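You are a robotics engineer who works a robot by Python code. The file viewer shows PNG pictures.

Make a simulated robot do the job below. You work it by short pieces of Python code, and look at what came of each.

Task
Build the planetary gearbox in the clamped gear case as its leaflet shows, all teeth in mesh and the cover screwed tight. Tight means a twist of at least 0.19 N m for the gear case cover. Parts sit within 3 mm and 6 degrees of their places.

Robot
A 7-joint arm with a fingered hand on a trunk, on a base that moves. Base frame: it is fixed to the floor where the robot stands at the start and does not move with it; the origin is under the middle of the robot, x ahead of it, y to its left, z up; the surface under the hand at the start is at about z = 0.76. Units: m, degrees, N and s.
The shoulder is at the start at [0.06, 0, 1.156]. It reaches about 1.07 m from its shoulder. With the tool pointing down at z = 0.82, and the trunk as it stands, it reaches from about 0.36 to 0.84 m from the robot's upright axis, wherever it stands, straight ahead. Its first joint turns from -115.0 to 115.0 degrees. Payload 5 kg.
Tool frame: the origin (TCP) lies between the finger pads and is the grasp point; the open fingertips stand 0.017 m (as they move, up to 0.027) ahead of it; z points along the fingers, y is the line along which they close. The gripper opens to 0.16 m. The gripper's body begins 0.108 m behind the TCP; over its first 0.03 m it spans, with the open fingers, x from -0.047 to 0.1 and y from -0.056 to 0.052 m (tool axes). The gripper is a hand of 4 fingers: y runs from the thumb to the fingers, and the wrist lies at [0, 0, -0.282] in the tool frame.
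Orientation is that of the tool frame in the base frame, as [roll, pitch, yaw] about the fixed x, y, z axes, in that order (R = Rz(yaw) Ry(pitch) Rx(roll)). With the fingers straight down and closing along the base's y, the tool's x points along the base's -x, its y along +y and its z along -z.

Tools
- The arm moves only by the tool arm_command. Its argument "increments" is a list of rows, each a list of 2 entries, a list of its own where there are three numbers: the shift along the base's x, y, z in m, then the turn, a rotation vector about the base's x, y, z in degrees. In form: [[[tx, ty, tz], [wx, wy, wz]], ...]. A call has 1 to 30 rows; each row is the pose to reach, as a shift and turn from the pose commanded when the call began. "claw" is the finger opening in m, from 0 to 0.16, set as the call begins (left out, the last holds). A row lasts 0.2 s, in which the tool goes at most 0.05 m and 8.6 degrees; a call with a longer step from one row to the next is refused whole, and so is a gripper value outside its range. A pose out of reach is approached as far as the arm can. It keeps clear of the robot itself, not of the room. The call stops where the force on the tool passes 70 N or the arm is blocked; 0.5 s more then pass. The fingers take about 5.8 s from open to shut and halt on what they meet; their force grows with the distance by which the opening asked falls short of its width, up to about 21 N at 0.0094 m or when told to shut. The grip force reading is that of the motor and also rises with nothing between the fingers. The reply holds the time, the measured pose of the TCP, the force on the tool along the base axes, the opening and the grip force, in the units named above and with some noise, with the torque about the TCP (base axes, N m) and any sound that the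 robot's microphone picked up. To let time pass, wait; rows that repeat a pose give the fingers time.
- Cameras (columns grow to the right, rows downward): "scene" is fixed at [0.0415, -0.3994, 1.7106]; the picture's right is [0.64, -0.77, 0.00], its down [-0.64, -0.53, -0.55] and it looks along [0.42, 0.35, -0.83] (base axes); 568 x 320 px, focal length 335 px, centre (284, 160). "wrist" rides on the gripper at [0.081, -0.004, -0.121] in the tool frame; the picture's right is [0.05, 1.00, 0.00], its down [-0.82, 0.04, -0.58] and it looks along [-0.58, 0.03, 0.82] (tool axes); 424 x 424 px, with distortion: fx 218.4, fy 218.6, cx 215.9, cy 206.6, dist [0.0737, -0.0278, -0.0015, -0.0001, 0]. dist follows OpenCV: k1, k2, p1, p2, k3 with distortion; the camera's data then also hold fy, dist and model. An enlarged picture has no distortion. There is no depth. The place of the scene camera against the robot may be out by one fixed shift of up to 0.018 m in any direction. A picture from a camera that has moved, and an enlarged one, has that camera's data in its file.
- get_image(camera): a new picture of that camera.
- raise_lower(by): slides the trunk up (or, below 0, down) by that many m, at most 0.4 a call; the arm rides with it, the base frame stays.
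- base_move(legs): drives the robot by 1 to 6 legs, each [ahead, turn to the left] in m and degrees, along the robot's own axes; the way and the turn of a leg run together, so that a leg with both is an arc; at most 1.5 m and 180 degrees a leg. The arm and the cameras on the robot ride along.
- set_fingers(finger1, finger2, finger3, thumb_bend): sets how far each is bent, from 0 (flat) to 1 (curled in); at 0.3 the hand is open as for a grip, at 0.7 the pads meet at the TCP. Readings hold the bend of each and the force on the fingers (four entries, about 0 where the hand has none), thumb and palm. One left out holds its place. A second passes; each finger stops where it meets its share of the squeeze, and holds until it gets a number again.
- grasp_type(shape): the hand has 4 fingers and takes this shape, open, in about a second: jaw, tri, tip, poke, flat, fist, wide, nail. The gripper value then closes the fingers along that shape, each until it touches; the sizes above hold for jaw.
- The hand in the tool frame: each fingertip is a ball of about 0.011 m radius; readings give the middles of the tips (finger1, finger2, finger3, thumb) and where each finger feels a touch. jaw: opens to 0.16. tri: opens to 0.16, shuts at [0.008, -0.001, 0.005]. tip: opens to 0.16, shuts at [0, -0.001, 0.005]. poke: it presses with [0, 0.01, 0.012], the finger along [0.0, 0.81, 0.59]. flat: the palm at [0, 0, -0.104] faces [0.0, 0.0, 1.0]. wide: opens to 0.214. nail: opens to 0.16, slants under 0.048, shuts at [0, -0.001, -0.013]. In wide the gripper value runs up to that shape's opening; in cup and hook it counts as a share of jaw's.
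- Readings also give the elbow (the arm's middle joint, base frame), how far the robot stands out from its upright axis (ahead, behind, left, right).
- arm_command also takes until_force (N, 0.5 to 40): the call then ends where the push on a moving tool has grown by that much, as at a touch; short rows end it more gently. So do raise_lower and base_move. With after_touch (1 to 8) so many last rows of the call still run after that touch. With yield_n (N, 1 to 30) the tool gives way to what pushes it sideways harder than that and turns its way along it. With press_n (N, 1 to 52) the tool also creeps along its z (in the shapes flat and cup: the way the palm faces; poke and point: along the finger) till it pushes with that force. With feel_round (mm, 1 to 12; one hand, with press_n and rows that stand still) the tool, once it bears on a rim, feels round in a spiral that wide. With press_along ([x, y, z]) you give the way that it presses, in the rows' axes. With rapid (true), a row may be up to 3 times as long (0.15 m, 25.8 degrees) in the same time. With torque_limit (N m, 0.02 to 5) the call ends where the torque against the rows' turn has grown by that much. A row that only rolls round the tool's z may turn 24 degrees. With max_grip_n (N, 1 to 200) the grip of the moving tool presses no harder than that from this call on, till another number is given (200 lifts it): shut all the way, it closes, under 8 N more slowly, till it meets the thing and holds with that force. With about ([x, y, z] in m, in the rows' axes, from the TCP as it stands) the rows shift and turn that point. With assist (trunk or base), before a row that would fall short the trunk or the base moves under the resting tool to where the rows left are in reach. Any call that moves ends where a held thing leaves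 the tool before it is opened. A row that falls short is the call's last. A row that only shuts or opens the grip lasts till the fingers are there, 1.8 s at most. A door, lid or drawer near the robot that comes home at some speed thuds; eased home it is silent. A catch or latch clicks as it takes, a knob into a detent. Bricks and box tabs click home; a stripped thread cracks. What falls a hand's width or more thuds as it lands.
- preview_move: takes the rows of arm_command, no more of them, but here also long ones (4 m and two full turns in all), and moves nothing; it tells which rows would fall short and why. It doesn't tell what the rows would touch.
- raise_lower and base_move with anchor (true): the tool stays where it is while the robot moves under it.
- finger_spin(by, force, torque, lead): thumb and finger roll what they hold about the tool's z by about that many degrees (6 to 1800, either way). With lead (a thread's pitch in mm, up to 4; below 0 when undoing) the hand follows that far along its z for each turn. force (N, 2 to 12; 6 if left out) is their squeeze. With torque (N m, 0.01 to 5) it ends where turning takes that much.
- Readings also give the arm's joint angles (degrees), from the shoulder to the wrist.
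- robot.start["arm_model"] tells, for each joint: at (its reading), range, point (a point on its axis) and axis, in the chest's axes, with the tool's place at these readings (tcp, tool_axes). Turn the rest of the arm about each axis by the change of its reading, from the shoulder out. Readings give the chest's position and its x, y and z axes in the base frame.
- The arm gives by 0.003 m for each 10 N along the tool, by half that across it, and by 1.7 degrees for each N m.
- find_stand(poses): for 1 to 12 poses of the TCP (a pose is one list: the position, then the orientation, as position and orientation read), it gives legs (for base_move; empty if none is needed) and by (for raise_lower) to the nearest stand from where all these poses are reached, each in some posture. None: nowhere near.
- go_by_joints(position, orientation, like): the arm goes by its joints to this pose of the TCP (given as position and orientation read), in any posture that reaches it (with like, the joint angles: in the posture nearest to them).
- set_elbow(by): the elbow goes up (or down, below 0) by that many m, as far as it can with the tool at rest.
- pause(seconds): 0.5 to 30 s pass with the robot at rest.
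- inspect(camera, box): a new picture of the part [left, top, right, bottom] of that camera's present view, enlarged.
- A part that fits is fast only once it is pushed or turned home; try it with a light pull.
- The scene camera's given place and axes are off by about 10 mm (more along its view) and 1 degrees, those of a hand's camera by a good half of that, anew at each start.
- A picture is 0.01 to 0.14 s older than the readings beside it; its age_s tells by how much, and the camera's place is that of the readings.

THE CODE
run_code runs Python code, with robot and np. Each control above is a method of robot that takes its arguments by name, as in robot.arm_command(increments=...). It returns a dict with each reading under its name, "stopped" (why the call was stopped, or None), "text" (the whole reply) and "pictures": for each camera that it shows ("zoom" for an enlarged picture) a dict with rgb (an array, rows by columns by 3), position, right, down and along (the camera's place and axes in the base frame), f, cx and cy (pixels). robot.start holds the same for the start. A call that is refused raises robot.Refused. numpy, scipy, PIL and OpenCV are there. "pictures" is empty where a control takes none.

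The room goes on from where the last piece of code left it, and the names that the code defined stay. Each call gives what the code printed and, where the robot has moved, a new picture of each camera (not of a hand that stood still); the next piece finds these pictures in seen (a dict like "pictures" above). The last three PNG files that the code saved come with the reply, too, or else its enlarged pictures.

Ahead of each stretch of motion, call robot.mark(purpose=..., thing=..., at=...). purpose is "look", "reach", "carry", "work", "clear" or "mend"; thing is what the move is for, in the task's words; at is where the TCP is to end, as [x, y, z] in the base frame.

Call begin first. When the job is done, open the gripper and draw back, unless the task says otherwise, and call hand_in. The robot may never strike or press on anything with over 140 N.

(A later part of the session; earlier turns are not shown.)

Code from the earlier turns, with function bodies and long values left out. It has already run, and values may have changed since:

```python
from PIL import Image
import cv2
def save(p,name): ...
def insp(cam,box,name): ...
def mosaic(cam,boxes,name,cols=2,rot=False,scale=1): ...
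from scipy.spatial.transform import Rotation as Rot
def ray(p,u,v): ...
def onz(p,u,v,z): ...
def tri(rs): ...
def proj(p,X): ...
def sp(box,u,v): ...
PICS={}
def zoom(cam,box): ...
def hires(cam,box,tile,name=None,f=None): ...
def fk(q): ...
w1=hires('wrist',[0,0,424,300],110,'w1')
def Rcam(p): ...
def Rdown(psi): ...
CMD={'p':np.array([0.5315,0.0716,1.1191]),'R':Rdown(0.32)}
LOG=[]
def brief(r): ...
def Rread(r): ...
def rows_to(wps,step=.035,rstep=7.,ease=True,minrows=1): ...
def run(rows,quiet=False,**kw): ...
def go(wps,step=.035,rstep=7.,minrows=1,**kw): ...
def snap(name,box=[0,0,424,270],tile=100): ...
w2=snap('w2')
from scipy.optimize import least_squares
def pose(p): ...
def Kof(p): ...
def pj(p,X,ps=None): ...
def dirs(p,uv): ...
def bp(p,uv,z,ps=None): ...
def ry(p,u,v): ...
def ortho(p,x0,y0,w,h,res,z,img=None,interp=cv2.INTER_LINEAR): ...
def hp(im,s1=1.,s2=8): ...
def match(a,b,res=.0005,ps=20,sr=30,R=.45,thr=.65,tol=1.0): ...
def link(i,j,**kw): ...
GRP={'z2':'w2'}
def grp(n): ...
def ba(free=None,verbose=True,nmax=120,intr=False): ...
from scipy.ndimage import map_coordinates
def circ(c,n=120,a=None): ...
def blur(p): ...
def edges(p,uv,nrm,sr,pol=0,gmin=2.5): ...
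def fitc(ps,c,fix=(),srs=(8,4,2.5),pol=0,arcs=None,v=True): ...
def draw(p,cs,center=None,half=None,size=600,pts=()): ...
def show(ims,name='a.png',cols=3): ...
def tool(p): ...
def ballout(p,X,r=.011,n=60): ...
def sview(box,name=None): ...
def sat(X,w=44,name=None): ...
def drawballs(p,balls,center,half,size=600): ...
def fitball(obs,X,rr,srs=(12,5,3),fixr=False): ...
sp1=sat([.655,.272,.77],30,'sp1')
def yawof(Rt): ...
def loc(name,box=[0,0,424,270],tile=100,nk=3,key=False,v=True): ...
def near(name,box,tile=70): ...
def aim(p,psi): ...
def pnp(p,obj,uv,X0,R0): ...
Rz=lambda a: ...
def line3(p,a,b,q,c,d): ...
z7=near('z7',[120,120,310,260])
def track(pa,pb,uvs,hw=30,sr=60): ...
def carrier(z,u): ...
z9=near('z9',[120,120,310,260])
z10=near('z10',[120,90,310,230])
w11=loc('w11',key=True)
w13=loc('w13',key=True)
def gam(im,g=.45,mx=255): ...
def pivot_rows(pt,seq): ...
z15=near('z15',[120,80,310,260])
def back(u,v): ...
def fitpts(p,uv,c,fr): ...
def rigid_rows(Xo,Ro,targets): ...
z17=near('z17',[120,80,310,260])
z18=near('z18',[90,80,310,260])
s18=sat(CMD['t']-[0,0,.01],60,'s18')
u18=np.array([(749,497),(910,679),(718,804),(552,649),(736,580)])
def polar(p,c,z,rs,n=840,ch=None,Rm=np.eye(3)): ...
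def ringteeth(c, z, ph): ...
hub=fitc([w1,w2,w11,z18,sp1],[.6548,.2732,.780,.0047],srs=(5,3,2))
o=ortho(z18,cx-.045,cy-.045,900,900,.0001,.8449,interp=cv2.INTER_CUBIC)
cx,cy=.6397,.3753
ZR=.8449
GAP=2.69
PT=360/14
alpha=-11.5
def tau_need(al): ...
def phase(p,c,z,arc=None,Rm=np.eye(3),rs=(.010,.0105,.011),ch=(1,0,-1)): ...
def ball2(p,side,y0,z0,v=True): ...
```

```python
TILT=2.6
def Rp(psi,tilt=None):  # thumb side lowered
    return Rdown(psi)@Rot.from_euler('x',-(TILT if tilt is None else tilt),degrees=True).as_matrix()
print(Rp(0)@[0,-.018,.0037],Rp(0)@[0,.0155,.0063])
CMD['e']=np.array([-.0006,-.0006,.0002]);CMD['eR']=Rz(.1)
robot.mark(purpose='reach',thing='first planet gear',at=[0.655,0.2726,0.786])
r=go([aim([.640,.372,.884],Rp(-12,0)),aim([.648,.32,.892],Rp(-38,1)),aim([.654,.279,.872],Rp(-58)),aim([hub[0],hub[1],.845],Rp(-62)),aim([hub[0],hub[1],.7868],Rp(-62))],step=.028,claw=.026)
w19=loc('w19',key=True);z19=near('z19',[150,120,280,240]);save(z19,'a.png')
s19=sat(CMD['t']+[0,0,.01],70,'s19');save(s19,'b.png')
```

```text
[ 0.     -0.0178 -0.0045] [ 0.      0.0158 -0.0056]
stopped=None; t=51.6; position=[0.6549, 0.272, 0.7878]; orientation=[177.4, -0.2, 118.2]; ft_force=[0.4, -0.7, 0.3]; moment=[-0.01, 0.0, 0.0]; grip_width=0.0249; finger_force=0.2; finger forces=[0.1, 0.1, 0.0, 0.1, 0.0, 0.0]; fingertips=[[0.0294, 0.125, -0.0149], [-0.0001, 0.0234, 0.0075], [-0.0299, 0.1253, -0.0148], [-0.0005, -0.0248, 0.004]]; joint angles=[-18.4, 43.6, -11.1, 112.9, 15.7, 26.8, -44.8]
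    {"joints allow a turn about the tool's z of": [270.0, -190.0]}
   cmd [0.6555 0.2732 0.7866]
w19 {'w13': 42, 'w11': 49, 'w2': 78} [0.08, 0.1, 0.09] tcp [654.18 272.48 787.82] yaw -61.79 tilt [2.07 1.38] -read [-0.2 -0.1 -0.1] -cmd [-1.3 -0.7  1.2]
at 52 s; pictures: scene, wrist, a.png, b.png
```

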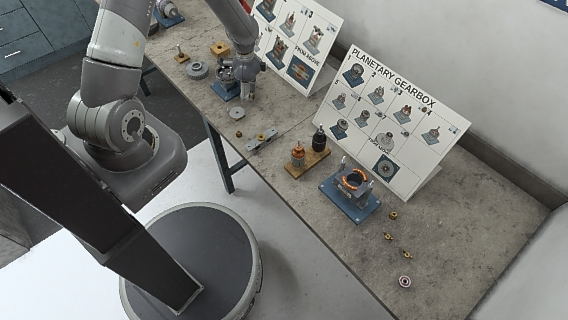

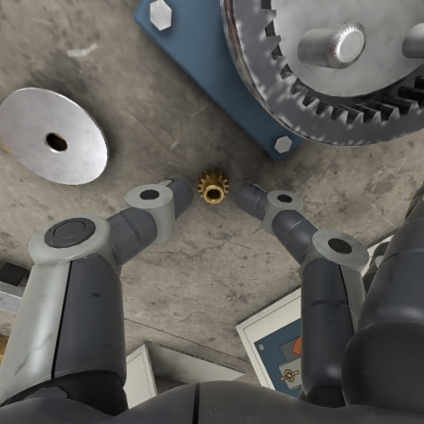

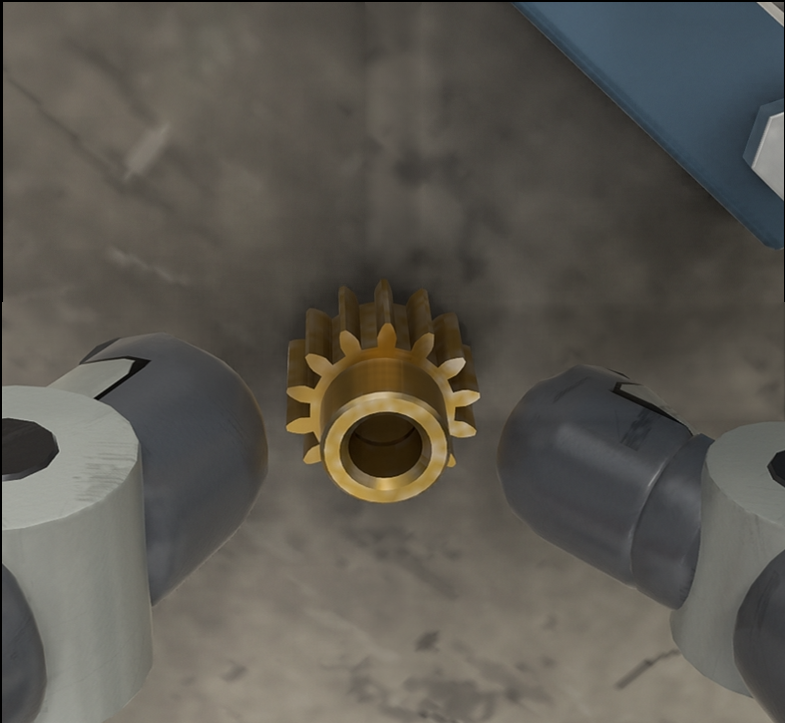

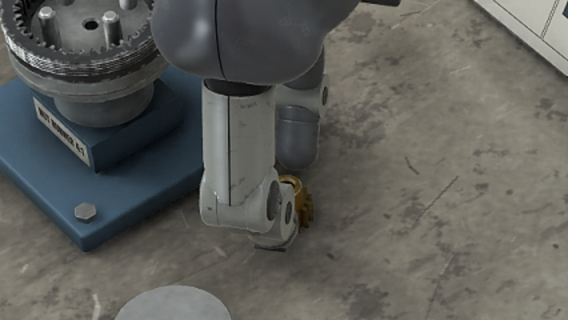

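```python
PD=dict(zt=12.,zh=20.,rh=7.5,rb=4.3,rt=11.8,th=0.)
def planet_edges(d):
    """points, tangents, kind, outward normal (mm); origin on the axis at the teeth's top"""
    P=[];T=[];K=[];N=[];h=d['zh']-d['zt']
    for a in np.radians(np.arange(0,360,6.)):
        e=np.array([np.cos(a),np.sin(a),0]);t=np.array([-e[1],e[0],0])
        P+=[e*d['rh']+[0,0,h-.6],e*d['rb']+[0,0,h-1]];T+=[t,t];K+=[0,1];N+=[e,e]
    prof=[(9.5,.98),(10.2,.95),(10.9,.72),(11.4,.47)];sl=[0,-.2,-.42,-.55]
    for k in range(14):
        a=k*2*np.pi/14;e=np.array([np.cos(a),np.sin(a),0]);t=np.array([-e[1],e[0],0])
        for (rr,w),s_ in zip(prof,sl):
            for s in(-1,1): P.append(e*rr+t*s*(w+d['th']));T.append(e+t*s*s_);K.append(2);N.append(t*s-e*s_)
        P.append(e*d['rt']);T.append(t);K.append(2);N.append(e)
        P.append(e*d['rt']-[0,0,d['zt']]);T.append(t);K.append(3);N.append(e)
        for z in(2,4,6,8,10): P.append(e*d['rt']-[0,0,z]);T.append([0,0,1.]);K.append(4);N.append(e)
    return np.array(P)*1e-3,np.array(T),np.array(K),np.array(N)
def balls_of(p):
    if p['position'][2]>1.6: return []
    q=p if 'tips' in p else next((PICS[GRP[n]] for n in PICS if PICS[n] is p and n in GRP),None)
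    if q is None or 'tips' not in q: return []
    t,Rt=tool(p);f,th=q['tips'][1].copy(),q['tips'][3].copy();f[0]=th[0]=0
    return [(t+Rt@f,.0118),(t+Rt@th,.014),(t+Rt@(f+[0,.008,-.010]),.012),(t+Rt@(th+[0,-.008,-.010]),.015),(t+Rt@(f+[0,.017,-.02]),.016),(t+Rt@(th+[0,-.016,-.02]),.019)]
def unblocked(p,W):
    C=pose(p)[0];ok=np.ones(len(W),bool);d=C-W;d/=np.linalg.norm(d,axis=1)[:,None]
    for B,rr in balls_of(p):
        s=np.maximum(((B-W)*d).sum(1),0);ok&=np.linalg.norm(W+s[:,None]*d-B,axis=1)>rr
    uv=pj(p,W);H,Wd=p['rgb'].shape[:2]
    return ok&(uv[:,0]>15)&(uv[:,0]<Wd-15)&(uv[:,1]>15)&(uv[:,1]<H-15)
def planet_vis(p,X,R,d,sides=True):
    P,T,K,N=planet_edges(d);v=R.T@(pose(p)[0]-X);v/=np.linalg.norm(v);vh=np.r_[v[:2]/np.linalg.norm(v[:2]),0];c=N@vh
    ok=np.ones(len(P),bool);ok[K==0]=c[K==0]<.2
    if v[2]<.75: ok[K==1]=c[K==1]<.3
    for z in np.linspace(0,.008,5): ok[K==2]&=np.linalg.norm((P+v*z/v[2])[K==2,:2],axis=1)>.008
    ok[K==3]=sides&(c[K==3]>.55);ok[K==4]=sides&(abs(c[K==4])<.22)
    return ok&unblocked(p,X+P@R.T)
def fitplanet(ps,X,R,dof=(0,1,2,3,4,5),dims=(),srs=(.7,.4,.25),sides=True,v=True):
    X=np.array(X,float);d=dict(PD);dof=list(dof)
    def ap(x):
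        y=np.zeros(6);y[dof]=x[:len(dof)];dd=dict(d)
        for k,a in zip(dims,x[len(dof):]): dd[k]+=a
        return X+y[:3]*1e-3,Rot.from_rotvec(y[3:],degrees=True).as_matrix()@R,dd
    for sr in srs:
        obs=[];P,T,K,N=planet_edges(d)
        for p in ps:
            m=np.where(planet_vis(p,X,R,d,sides))[0]
            if len(m)<5: continue
            W=X+P[m]@R.T;uv=pj(p,W);t=pj(p,W+T[m]@R.T*1e-4)-uv;nr=np.c_[t[:,1],-t[:,0]];nr/=np.linalg.norm(nr,axis=1)[:,None]
            px=p['f']*1e-3/((X-pose(p)[0])@pose(p)[1][:,2])
            e,ok=edges(p,uv,nr,max(2,round(sr*px*2)/2),gmin=1.5);obs.append((p,m[ok],e[ok],nr[ok]))
        def f(x):
            XX,RR,dd=ap(x);PP=planet_edges(dd)[0] if dims else P
            return np.concatenate([((pj(p,XX+PP[m]@RR.T)-e)*nr).sum(1) for p,m,e,nr in obs])
        s=least_squares(f,np.zeros(len(dof)+len(dims)),loss='cauchy',f_scale=max(.6,sr*2.5));X,R,d=ap(s.x)
    if v: print('planet',np.round(X*1e3,2),'phase %.2f'%(np.degrees(np.arctan2(R[1,0],R[0,0]))%PT),'lean',np.round(np.degrees(R[:2,2]),2),'n',len(s.fun),'med %.2f'%np.median(abs(s.fun)),{k:round(float(d[k]),2) for k in dims})
    if dims: PD.update(d)
    return X,R
def drawplanet(p,X,R,size=600,mm=20,sides=True):
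    c=pj(p,X)[0];half=p['f']*mm*1e-3/((X-pose(p)[0])@pose(p)[1][:,2]);im=draw(p,[],c,half,size)
    for u in (pj(p,X+planet_edges(PD)[0][planet_vis(p,X,R,PD,sides)]@R.T)-c)*size/2/half+size/2: cv2.circle(im,(int(u[0]*16),int(u[1]*16)),18,(0,80,255),-1,cv2.LINE_AA,4)
    return im
vs=[z19,z18,w13,w11,w2]
X1,R1=fitplanet(vs,[hub[0],hub[1],.7723],Rz(15.4),dof=(0,1,2,5))
X1,R1=fitplanet(vs,X1,R1,dof=(0,1,2,5),dims=('zt','zh','rh','rb','rt','th'))
fitplanet([z19],X1,R1)
t,Rt=tool(z19);print(Rt.T@(X1-t));bt=ball2(z19,-1,-.025,.004);bf=ball2(z19,1,.0234,.0065);print(bt[0]-X1,bf[0]-X1)
show([drawplanet(p,X1,R1) for p in vs[:3]])
```

```text
planet [654.92 272.64 772.33] phase 15.25 lean [0. 0.] n 991 med 0.49 {}
planet [654.97 272.59 772.09] phase 15.30 lean [0. 0.] n 1007 med 0.26 {'zt': 11.96, 'zh': 20.5, 'rh': 7.45, 'rb': 4.42, 'rt': 11.74, 'th': 0.09}
planet [654.97 272.62 772.15] phase 15.27 lean [-0.    0.03] n 199 med 0.24 {}
[-0.0003  0.0001  0.0157]
ball -1 [-25.42   4.37] 0.92
ball 1 [23.54  6.68] 0.42
[-0.023  -0.012   0.0103] [0.0202 0.0112 0.0101]
at 52 s; pictures: a.png
```

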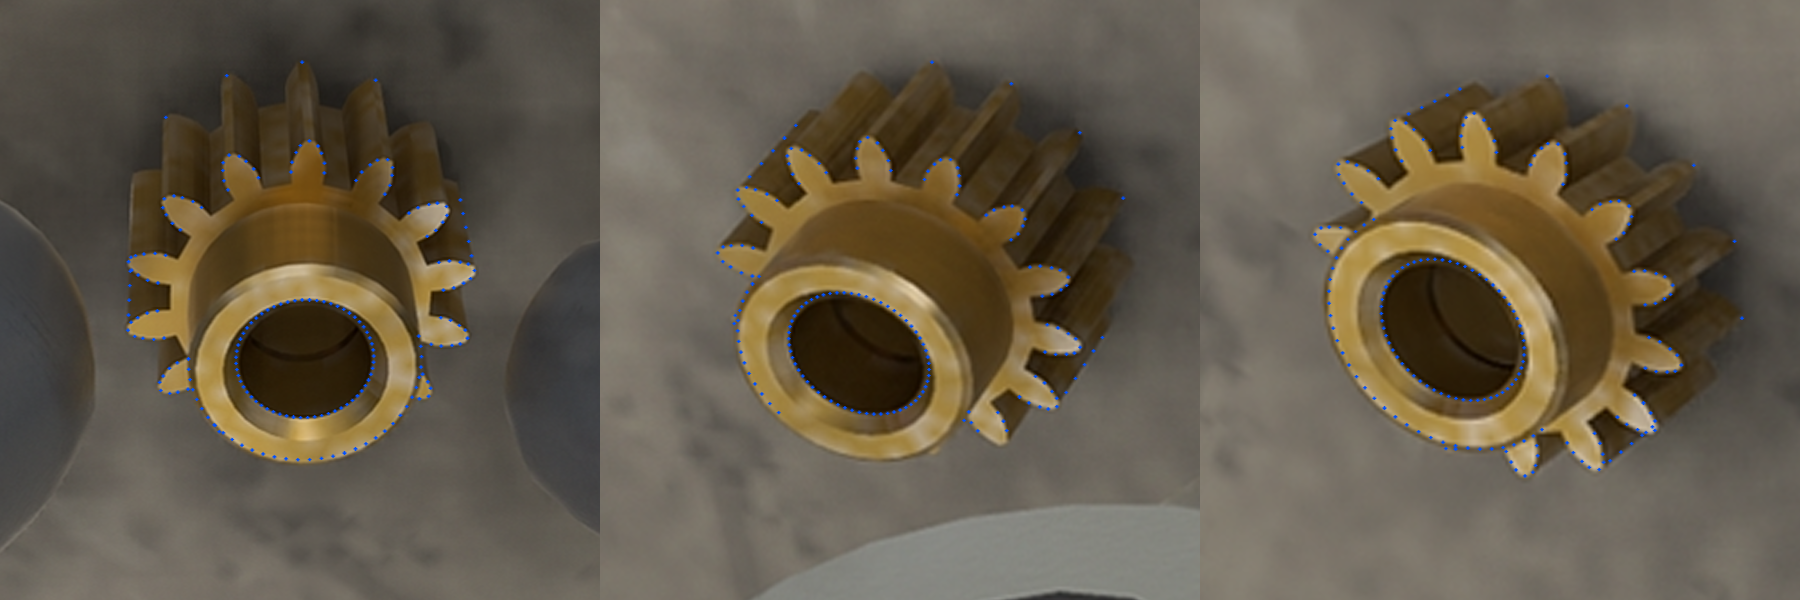

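```python
GT=np.array([0,.0002,.0053])
def inhand(p,X,R):
    t,Rt=tool(p);return Rt.T@(X-t),Rt.T@R
def held(p,H,**kw):
    t,Rt=tool(p);X,R=fitplanet([p],t+Rt@H[0],Rt@H[1],**kw);H2=inhand(p,X,R)
    print('   in hand',np.round(H2[0]*1e3,2),'turned',np.round(Rot.from_matrix(H2[1]@H[1].T).as_rotvec(degrees=True),2));return X,R,H2
d=X1+[0,0,.0088]-(t+Rt@GT)
r=run([[list(map(float,d)),[0,0,0]]],claw=.006,max_grip_n=6)
w20=loc('w20');z20=near('z20',[150,130,280,250]);save(z20,'a.png')
X,R=fitplanet([z20],X1,R1);H=inhand(z20,X,R);print(H[0])
bt=ball2(z20,-1,-.018,.004);bf=ball2(z20,1,.016,.0065);print(bt[0]-X,bf[0]-X)
```

```text
stopped=None; t=52.3; position=[0.6543, 0.2724, 0.7864]; orientation=[177.4, -0.2, 118.2]; ft_force=[-0.4, -0.6, 1.0]; moment=[0.01, -0.01, 0.0]; grip_width=0.0093; finger_force=4.9; finger forces=[0.1, 1.2, 0.0, 0.1, 1.5, 0.0]; fingertips=[[0.0294, 0.125, -0.0149], [0.0003, 0.0159, 0.007], [-0.0299, 0.1253, -0.0148], [-0.0001, -0.0192, 0.0044]]; joint angles=[-19.3, 43.9, -12.2, 112.9, 17.7, 27.0, -46.6]
    {'touch': [None, [-0.0007, 0.0093, 0.0096], None, [0.0002, -0.0096, 0.0077]], "joints allow a turn about the tool's z of": [270.0, -190.0]}
   cmd [0.6559 0.2731 0.785 ]
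w20 {'w19': 87, 'w13': 40, 'w11': 43} [0.07, 0.13, 0.1] tcp [654.63 272.11 786.5 ] yaw -61.82 tilt [2.13 1.41] -read [-0.2 -0.2 -0.6] -cmd [-1.3 -1.   1.5]
planet [654.31 272.46 772.53] phase 15.15 lean [-0.03  0.71] n 119 med 0.36 {}
[ 0.0004 -0.0007  0.014 ]
ball -1 [-19.07   4.48] 0.61
ball 1 [16.18  7.28] 0.82
[-0.0163 -0.0092  0.0086] [0.0148 0.0075 0.0074]
at 52 s; pictures: scene, wrist, a.png
```

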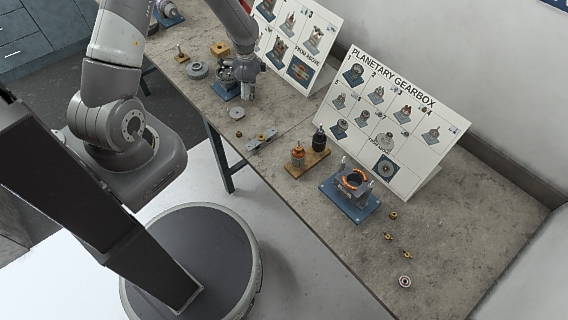

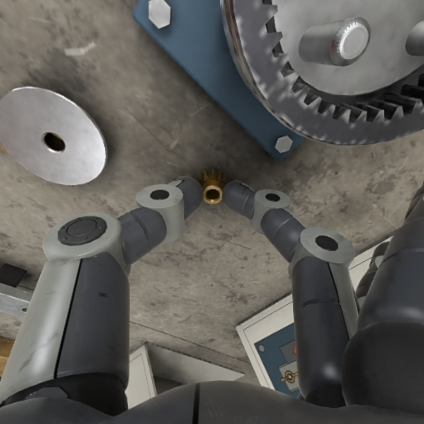

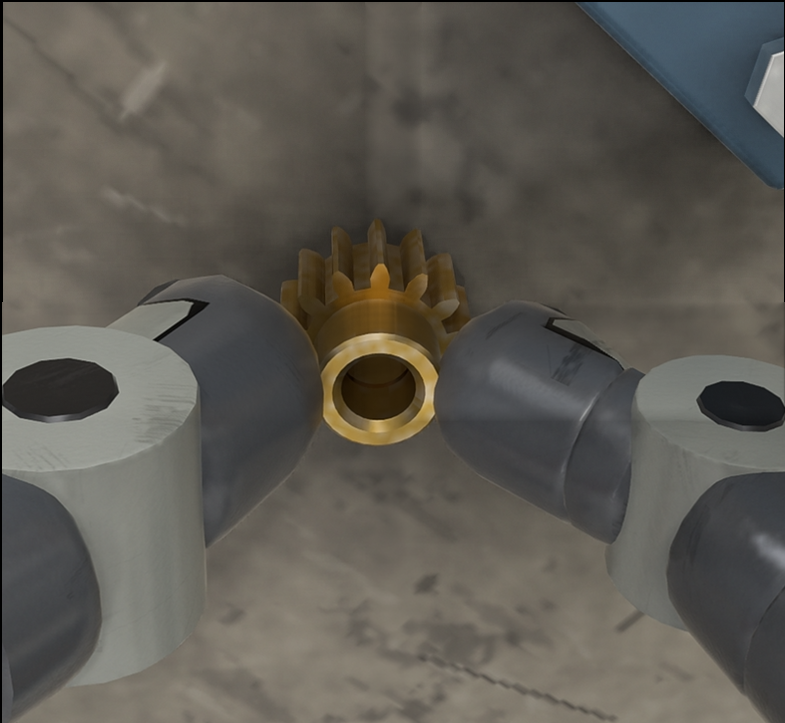

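```python
r=run([[[0,0,0],[0,0,0]]],claw=0,max_grip_n=6)
robot.mark(purpose='carry',thing='first planet gear',at=[0.619,0.3795,0.862])
r=run([[[0,0,z],[0,0,0]] for z in(.004,.012,.022,.03)])
w21=loc('w21');z21=near('z21',[150,130,280,250]);save(z21,'a.png')
X,R,H=held(z21,H)
bt=ball2(z21,-1,-.018,.004);bf=ball2(z21,1,.016,.0065);print(bt[0]-X,bf[0]-X)
```

```text
stopped=None; t=53.0; position=[0.6542, 0.2725, 0.7862]; orientation=[177.4, -0.2, 118.2]; ft_force=[-0.2, 0.1, 0.2]; moment=[-0.03, 0.0, 0.03]; grip_width=0.01; finger_force=5.9; finger forces=[0.0, 5.2, 0.0, 0.0, 5.3, 0.0]; fingertips=[[0.0297, 0.1114, -0.0052], [0.0, 0.0144, 0.0064], [-0.0304, 0.1111, -0.0052], [0.0002, -0.0184, 0.0039]]; joint angles=[-19.3, 43.9, -12.2, 112.9, 17.6, 27.0, -46.6]
    {'mean force': [-0.06, 0.26, 0.04], 'touch': [None, [0.0002, 0.0061, 0.0071], None, [0.0006, -0.0086, 0.0059]], "joints allow a turn about the tool's z of": [270.0, -190.0]}
   cmd [0.6559 0.2731 0.785 ]
stopped=None; t=54.2; position=[0.6545, 0.2711, 0.8152]; orientation=[177.4, -0.3, 118.2]; ft_force=[0.8, -0.6, 0.1]; moment=[0.0, 0.05, 0.01]; grip_width=0.01; finger_force=5.8; finger forces=[0.0, 5.2, 0.1, 0.0, 5.2, 0.0]; fingertips=[[0.0301, 0.0947, 0.0052], [0.0, 0.0144, 0.0064], [-0.0298, 0.0958, 0.0038], [0.0002, -0.0184, 0.0039]]; joint angles=[-20.5, 40.3, -13.8, 113.7, 15.4, 30.3, -46.1]
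    {'touch': [None, [0.0, 0.0061, 0.0074], None, [0.0001, -0.0072, 0.0059]], "joints allow a turn about the tool's z of": [270.0, -180.0]}
   cmd [0.6559 0.2731 0.815 ]
w21 {'w19': 60, 'w2': 108, 'w13': 45} [0.07, 0.1, 0.11] tcp [654.9  271.6  815.54] yaw -61.79 tilt [2.2  1.46] -read [ 0.1 -0.2  0.3] -cmd [-1.  -1.5  0.6]
planet [654.26 271.99 801.99] phase 15.27 lean [-0.59  0.8 ] n 89 med 0.37 {}
   in hand [ 0.59 -1.01 13.53] turned [-0.36 -0.35 -0.11]
ball -1 [-18.02   4.07] 0.47
ball 1 [14.5   6.15] 0.83
[-0.0151 -0.0088  0.0087] [0.0136 0.0066 0.0081]
at 54 s; pictures: scene, wrist, a.png
```

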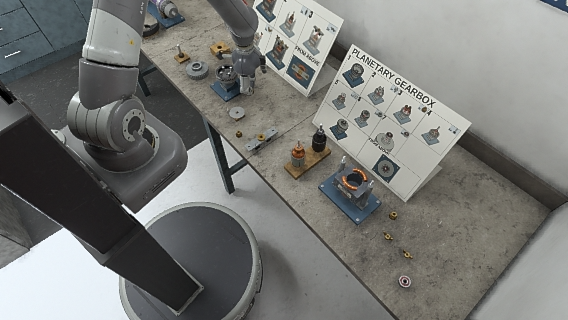

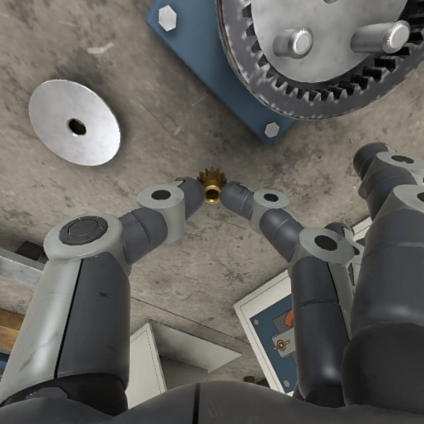

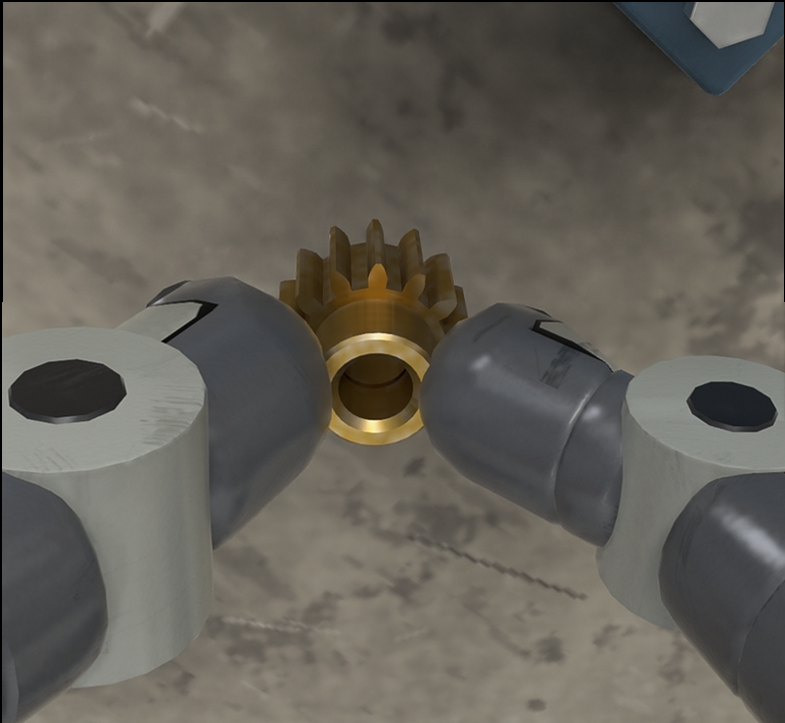

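```python
Rh=tool(z20)[1].T@Rz(15.27)
X,R,H=held(z21,(H[0],Rh),dof=(0,1,2,5))
CAR=np.array([.6396,.3751,-11.5]);ZP=.8529
def pinxy(k): a=np.radians(CAR[2]+90*k);return CAR[:2]+.021*np.array([np.cos(a),np.sin(a)])
def tool_for(H,Xd,ph,psi):
    c=[Rz(ph+k*PT)@H[1].T for k in range(14)];Rt=min(c,key=lambda M:abs((yawof(M)-psi+180)%360-180))
    return np.array(Xd)-Rt@H[0],Rt
def fitcar(p,pins=(0,1,2,3),hole=True,v=True,upd=True,block=()):
    x0=CAR.copy();C=pose(p)[0]
    def model(x):
        W=[];T=[]
        for k in pins:
            a=np.radians(x[2]+90*k);c=np.r_[x[:2]+.021*np.array([np.cos(a),np.sin(a)]),ZP]
            v_=(C-c)[:2];L=np.linalg.norm(v_);b0=np.arctan2(v_[1],v_[0]);db=np.arccos(.004/L)
            for s in(-1,1):
                for z in(2,3,4,5,6,7): W.append(c+[.004*np.cos(b0+s*db),.004*np.sin(b0+s*db),-z*1e-3]);T.append([0,0,1.])
            for b in b0+np.radians(np.arange(0,360,20.)): W.append(c+[.004*np.cos(b),.004*np.sin(b),-.0015]);T.append([-np.sin(b),np.cos(b),0])
        if hole:
            for b in np.radians(np.arange(0,360,12.)): W.append([x[0]+.0043*np.cos(b),x[1]+.0043*np.sin(b),ZP-.02]);T.append([-np.sin(b),np.cos(b),0])
        return np.array(W),np.array(T)
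    for sr in(9,5,3):
        W,T=model(x0);uv=pj(p,W);t=pj(p,W+T*1e-4)-uv;nr=np.c_[t[:,1],-t[:,0]];nr/=np.linalg.norm(nr,axis=1)[:,None]
        e,ok=edges(p,uv,nr,sr);ok&=unblocked(p,W)
        for B,rr in block:
            d=C-W;d/=np.linalg.norm(d,axis=1)[:,None];s=np.maximum(((B-W)*d).sum(1),0);ok&=np.linalg.norm(W+s[:,None]*d-B,axis=1)>rr
        s=least_squares(lambda y:np.r_[((pj(p,model(x0+y*[1e-3,1e-3,1])[0])-e)*nr).sum(1)[ok],(x0[:2]+y[:2]*1e-3-[cx,cy])*4e3],np.zeros(3),loss='cauchy',f_scale=sr/4);x0=x0+s.x*[1e-3,1e-3,1]
    if v: print('carrier',np.round(x0*[1e3,1e3,1],2),'n',ok.sum(),'med %.2f'%np.median(abs(s.fun)))
    if upd: CAR[:]=x0
    im=p['rgb'].copy()
    for u in pj(p,model(x0)[0])[ok]: cv2.circle(im,(int(u[0]*16),int(u[1]*16)),16,(255,0,0),-1,cv2.LINE_AA,4)
    return im
fitcar(z18);fitcar(w21,pins=(0,3),upd=False)
tp,Rt=tool_for(H,[*pinxy(2),ZP+.012+.004],tau_need(CAR[2]),-18);print(tp,yawof(Rt))
p0=CMD['t']
r=go([aim(p0+[0,0,.06],Rp(-60)),aim([.648,.295,.897],Rp(-50)),aim([.625,.36,.900],Rp(-25)),aim(tp+[0,0,.012],Rt),aim(tp,Rt)],step=.026)
w22=loc('w22');z22=near('z22',[130,130,300,280])
X,R,H=held(z22,H,dof=(0,1,2,5));held(z22,H)
Image.fromarray(fitcar(z22,pins=(0,1,3),hole=False,block=[(X,.015)])).save('a.png')
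print('off',(X[:2]-pinxy(2))*1e3,'need',tau_need(CAR[2]))
s22=sat(X,44);show([drawplanet(s22,X,R,800,45)],'b.png')
```

```text
planet [654.3  271.91 801.67] phase 15.22 lean [-0.07 -0.05] n 87 med 0.34 {}
   in hand [ 0.49 -1.02 13.84] turned [-0.   -0.    0.08]
carrier [639.78 375.06 -11.6 ] n 141 med 0.30
carrier [639.89 375.15 -11.64] n 66 med 0.59
[0.6199 0.3795 0.8828] -20.01827419564899
stopped=None; t=56.9; position=[0.6209, 0.3806, 0.8839]; orientation=[177.7, -0.1, 159.9]; ft_force=[-0.1, -0.9, 0.3]; moment=[0.0, 0.01, -0.02]; grip_width=0.0099; finger_force=5.5; finger forces=[0.0, 5.1, 0.0, 0.0, 5.2, 0.0]; fingertips=[[0.0301, 0.0947, 0.0052], [0.0, 0.0144, 0.0064], [-0.0303, 0.095, 0.0039], [0.0002, -0.0184, 0.0039]]; joint angles=[-26.5, 31.6, -5.8, 113.8, -1.2, 38.9, -65.2]
    {'touch': [None, [-0.0001, 0.0071, 0.0069], None, [0.0, -0.0079, 0.0064]], "joints allow a turn about the tool's z of": [320.0, -150.0]}
   cmd [0.6209 0.381  0.8822]
w22 {'w18': 181, 'w13': 119, 'w11': 130} [0.07, 0.08, 0.08] tcp [621.27 381.12 883.06] yaw -20.15 tilt [0.77 2.21] -read [ 0.5  0.3 -0.8] -cmd [0.4 0.2 0.9]
planet [620.61 380.91 869.28] phase 5.41 lean [-0.12  0.25] n 89 med 0.36 {}
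   in hand [ 0.54 -0.99 13.75] turned [-0.   -0.    0.01]
planet [620.47 380.94 869.66] phase 5.37 lean [-0.94  0.61] n 90 med 0.39 {}
   in hand [ 0.68 -1.   13.37] turned [ 0.06 -0.9   0.  ]
carrier [639.87 375.28 -12.26] n 30 med 0.37
off [1.2627 1.1696] need 6.869068919943949
at 57 s; pictures: scene, wrist, a.png, b.png
```

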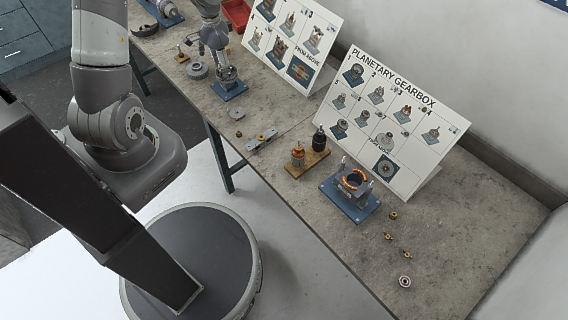

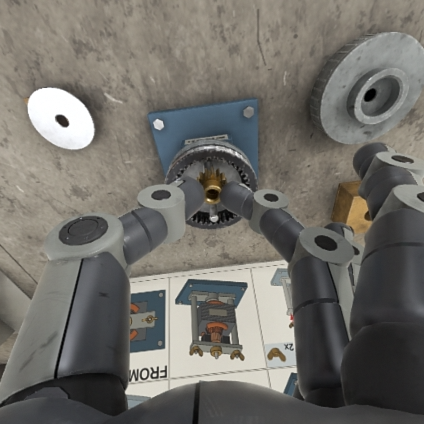

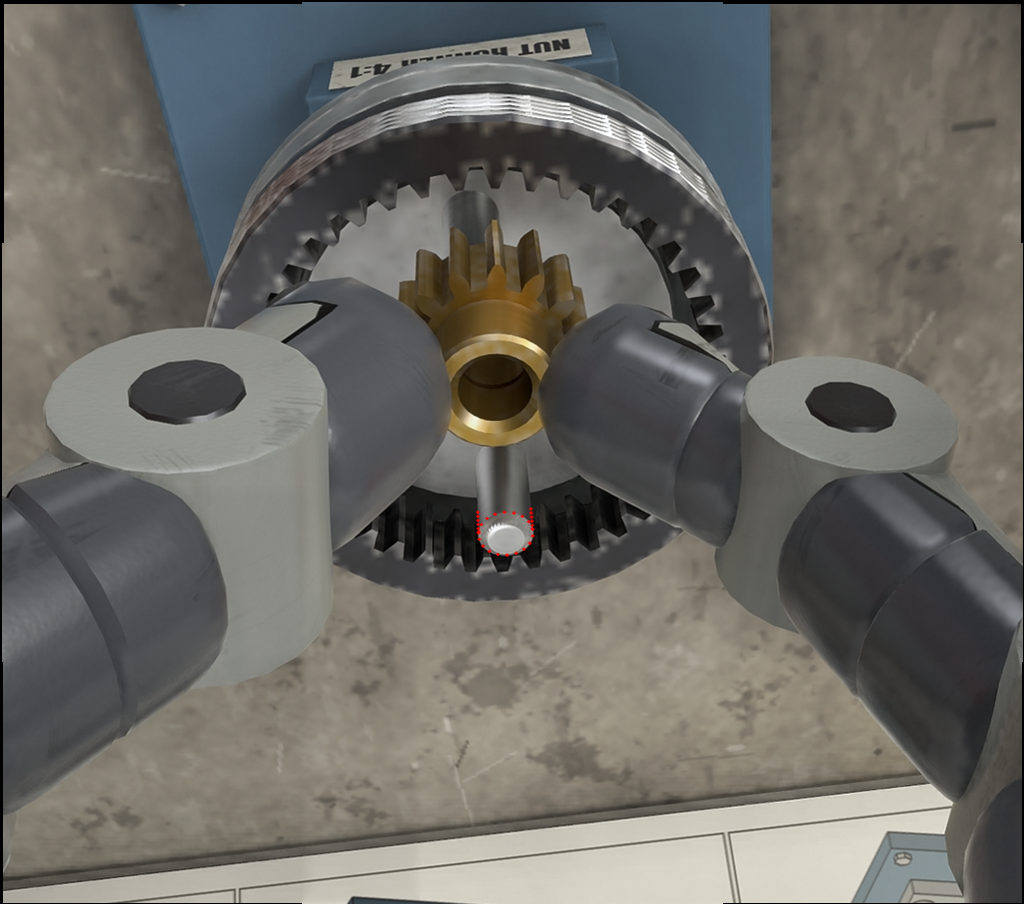

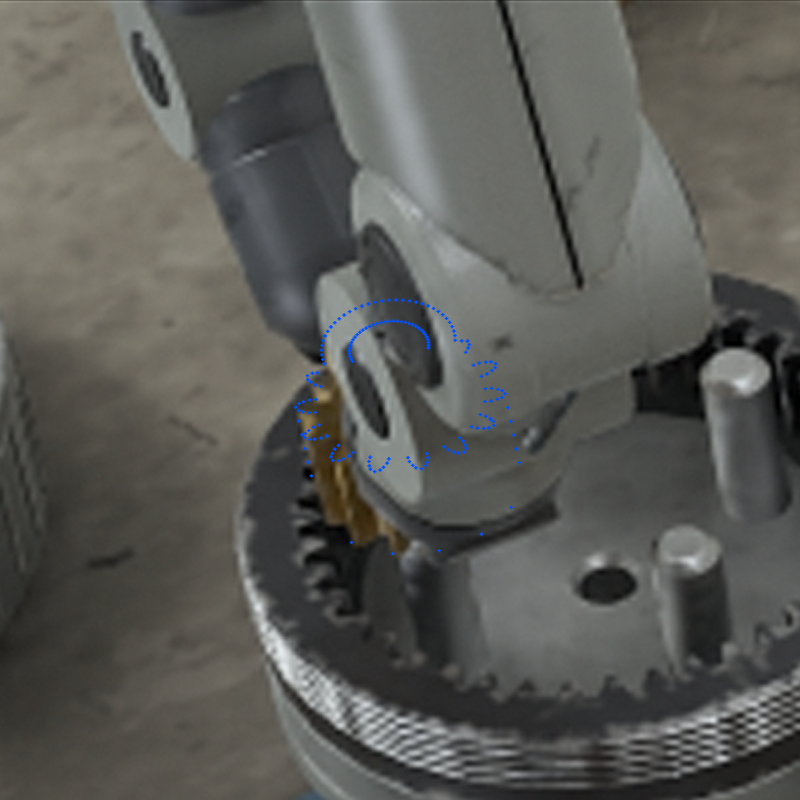

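```python
CAR[:]=[.6398,.3751,-11.65]
def slide(X,ph,xy,z,phn,step=.005,**kw):
    d=np.r_[np.array(xy)-X[:2],z-X[2]];dp=(phn-ph+PT/2)%PT-PT/2;n=max(2,int(np.ceil(abs(d[2])/step)))
    zs=np.r_[max(d[2]*.3,-.0008),np.linspace(0,d[2],n+1)[1:]]
    return run([[[float(d[0]),float(d[1]),float(a)],[0,0,float(dp)]] for a in zs],**kw)
phs=lambda R:np.degrees(np.arctan2(R[1,0],R[0,0]))%PT
r=slide(X,phs(R),pinxy(2),ZR+.012+.0015,tau_need(CAR[2]),until_force=3)
w23=loc('w23');z23=near('z23',[130,130,300,280])
X,R,H=held(z23,H,dof=(0,1,2,5));held(z23,H)
Image.fromarray(fitcar(z23,pins=(0,1,3),hole=False,block=[(X,.015)],upd=False)).save('a.png')
print('off',(X[:2]-pinxy(2))*1e3,'need',tau_need(CAR[2]))
```

```text
stopped=None; t=58.1; position=[0.6195, 0.3778, 0.8722]; orientation=[177.6, -0.1, 160.3]; ft_force=[0.2, 0.3, 0.0]; moment=[0.02, -0.01, -0.02]; grip_width=0.0099; finger_force=6.4; finger forces=[0.1, 5.6, 0.0, 0.1, 5.0, 0.0]; fingertips=[[0.0301, 0.0947, 0.0052], [0.0003, 0.0145, 0.0059], [-0.0303, 0.095, 0.0039], [0.0002, -0.0184, 0.0039]]; joint angles=[-25.9, 32.6, -5.3, 114.4, -0.6, 37.1, -65.5]
    {'touch': [None, [0.0001, 0.0067, 0.0076], None, [0.0004, -0.0079, 0.0059]], "joints allow a turn about the tool's z of": [320.0, -150.0]}
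   cmd [0.6195 0.3794 0.8713]
w23 {'w18': 158, 'w13': 117, 'w11': 121} [0.06, 0.08, 0.07] tcp [618.51 378.59 871.65] yaw -19.68 tilt [0.69 2.23] -read [-0.6  0.8 -0.5] -cmd [-1.  -0.8  0.3]
planet [617.81 378.55 858.06] phase 6.13 lean [-0.06  0.24] n 91 med 0.44 {}
   in hand [ 0.62 -0.83 13.57] turned [ 0.    0.01 -0.25]
planet [617.98 378.47 858.05] phase 6.03 lean [-2.17  0.67] n 91 med 0.24 {}
   in hand [ 0.43 -0.84 13.58] turned [-0.31 -2.13  0.02]
carrier [639.57 375.32 -10.7 ] n 28 med 0.44
off [-1.4249 -0.795 ] need 5.655714285714286
at 58 s; pictures: scene, wrist, a.png
```

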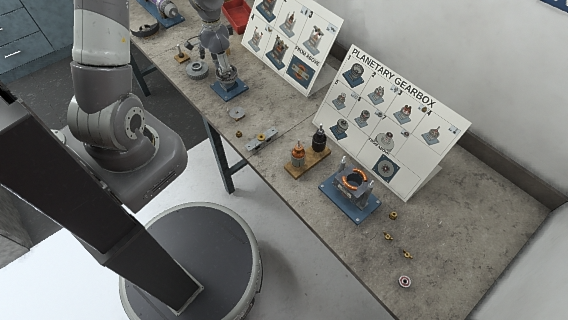

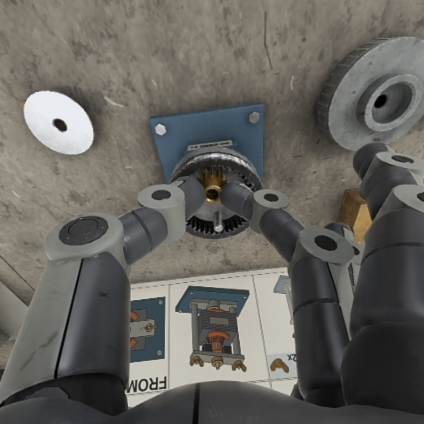

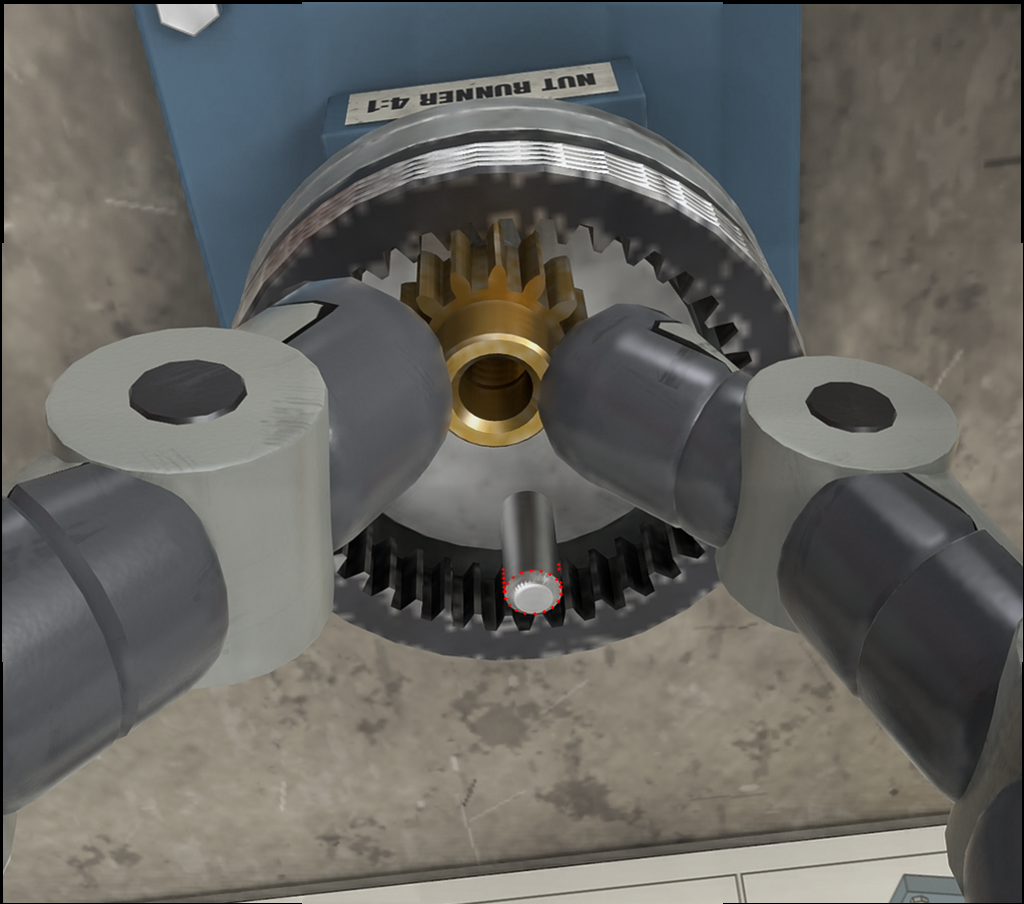

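```python
EM=np.array([-.0008,-.00065,.0007])
def tau_at(xy): return tau_need(np.degrees(np.arctan2(xy[1]-cy,xy[0]-cx)))
def reg(k=.6): return (EM-CMD['e'])*k   # expected drift back to the usual offset
r=slide(X+reg(),phs(R),pinxy(2),ZR+.004,tau_at(pinxy(2)),step=.0035,until_force=3)
w24=loc('w24');z24=near('z24',[130,130,300,280])
X,R,H=held(z24,H,dof=(0,1,2,5),sides=False)
Image.fromarray(fitcar(z24,pins=(0,1,3),hole=False,block=[(X,.015)],upd=False)).save('a.png')
print('off',(X[:2]-pinxy(2))*1e3,'need',tau_at(X))
```

```text
stopped=stopped in row 4: the force on the tool changed by as much as was asked; the commanded pose now lies on the row's line, as far along as the tool got; t=59.7; position=[0.6191, 0.3784, 0.8658]; orientation=[177.7, -0.1, 159.1]; ft_force=[-1.1, -0.2, 1.4]; moment=[-0.02, 0.02, 0.0]; grip_width=0.0093; finger_force=5.8; finger forces=[0.0, 4.7, 0.0, 0.0, 5.7, 0.0]; fingertips=[[0.0301, 0.0947, 0.0052], [-0.0005, 0.0149, 0.0071], [-0.03, 0.0941, 0.004], [0.0002, -0.0184, 0.0039]]; joint angles=[-27.1, 33.6, -6.7, 114.1, 1.3, 36.5, -65.4]
    {'touch': [None, [-0.0003, 0.0068, 0.0061], None, [-0.0003, -0.0078, 0.0074]], "joints allow a turn about the tool's z of": [320.0, -150.0], 'stopped in row 4': "the force on the tool changed by as much as was asked; the commanded pose now lies on the row's line, as far along as the tool got"}
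   cmd [0.6191 0.3784 0.8658]
w24 {'w18': 151, 'w13': 105, 'w11': 112} [0.07, 0.09, 0.08] tcp [620.03 378.96 864.92] yaw -21.05 tilt [0.74 2.17] -read [ 0.9  0.3 -0.6] -cmd [ 0.9  0.6 -0.9]
planet [619.46 379.46 850.99] phase 6.05 lean [-0.05  0.28] n 93 med 0.69 {}
   in hand [ 0.69 -0.3  13.94] turned [ 0.    0.05 -1.29]
carrier [639.73 375.45 -10.97] n 34 med 0.41
off [0.2296 0.1157] need 5.566990841319033
at 60 s; pictures: scene, wrist, a.png
```

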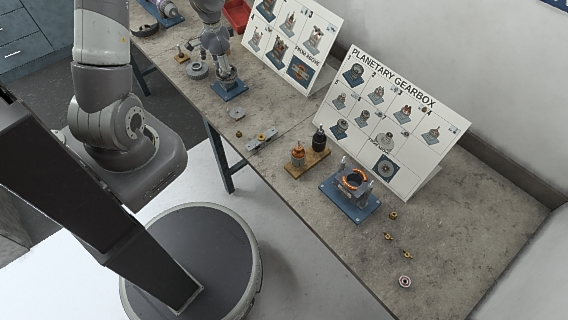

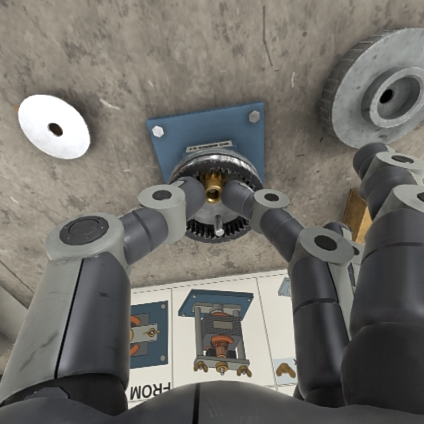

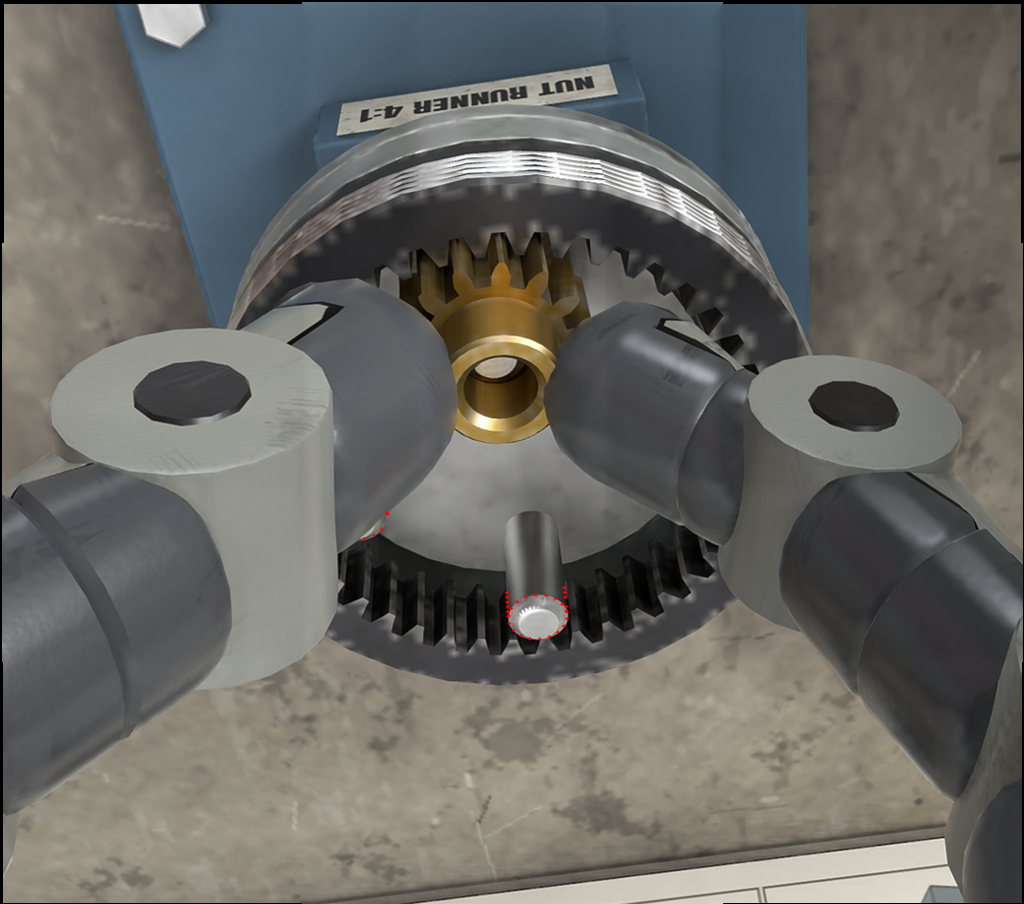

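```python
def run(rows,quiet=False,**kw):
    r=robot.arm_command(increments=rows,**kw)
    A=np.vstack([np.zeros(6),np.array(rows,float).reshape(-1,6)]);y=A[-1];st=r['stopped']
    CMD['exact']=not(st or 'press_n' in kw or 'yield_n' in kw)
    if CMD['exact']: pass
    elif st and "row's line" in st and 'press_n' not in kw and 'after_touch' not in kw:
        k=int(st.split('row ')[1].split(':')[0]);s=np.linspace(max(0,k-3),k,200);Y=np.stack([np.interp(s,np.arange(len(A)),A[:,i]) for i in range(6)],1)
        y=Y[np.linalg.norm(Y[:,:3]-(np.array(r['position'])-EM-CMD['p']),axis=1).argmin()]
    else:
        y=np.r_[np.array(r['position'])-EM-CMD['p'],Rot.from_matrix(Rread(r)@CMD['R'].T).as_rotvec(degrees=True) if st or 'yield_n' in kw else y[3:]]
    CMD['p']=CMD['p']+y[:3];CMD['R']=Rot.from_rotvec(y[3:],degrees=True).as_matrix()@CMD['R']
    CMD['last']={k:v for k,v in r.items() if k!='pictures'};LOG.append((CMD['p'].copy(),CMD['last']))
    if not quiet: brief(r);print('   cmd',CMD['p'])
    return r
def aimf(p,R):  # for long moves: the usual offset
    return (np.array(p)-EM,Rz(-.1)@(Rdown(R) if np.isscalar(R) else R))
CMD['p']=np.array([.6208,.3801,.8642])
robot.mark(purpose='clear',thing='first planet gear',at=[0.62,0.379,0.89])
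r=run([[[0,0,0],[0,0,0]],[[0,0,.001],[0,0,0]],[[0,0,.008],[0,0,0]],[[0,0,.022],[0,0,0]],[[0,0,.03],[0,0,0]]],claw=.021)
w25=loc('w25');z25=near('z25',[130,120,300,270])
Xc,Rc=fitplanet([z25],[*pinxy(2),ZR],R,dof=(0,1,2,5),sides=False)
Image.fromarray(fitcar(z25,pins=(0,1,3),hole=True,block=[(Xc,.015)],upd=False)).save('a.png')
```

```text
stopped=None; t=62.0; position=[0.6203, 0.3793, 0.8955]; orientation=[177.6, -0.1, 159.0]; ft_force=[0.0, 0.0, 0.1]; moment=[-0.02, -0.03, 0.01]; grip_width=0.0209; finger_force=0.1; finger forces=[0.0, 0.0, 0.0, 0.0, 0.0, 0.0]; fingertips=[[0.0298, 0.1229, -0.0126], [-0.0007, 0.0216, 0.0057], [-0.0301, 0.1246, -0.0148], [-0.0002, -0.0227, 0.0048]]; joint angles=[-27.7, 30.1, -7.3, 114.0, -0.8, 40.5, -65.5]
    {"joints allow a turn about the tool's z of": [320.0, -150.0]}
   cmd [0.6208 0.3801 0.8942]
w25 {'w18': 192, 'w13': 126, 'w11': 139} [0.07, 0.08, 0.09] tcp [619.82 379.94 895.56] yaw -21.02 tilt [0.82 2.26] -read [ 0.6  0.  -0.6] -cmd [-1.  -0.2  1.4]
planet [618.98 379.15 844.79] phase 2.82 lean [-0.04  0.28] n 193 med 0.28 {}
carrier [639.51 375.18 -10.22] n 39 med 0.36
at 62 s; pictures: scene, wrist, a.png
```

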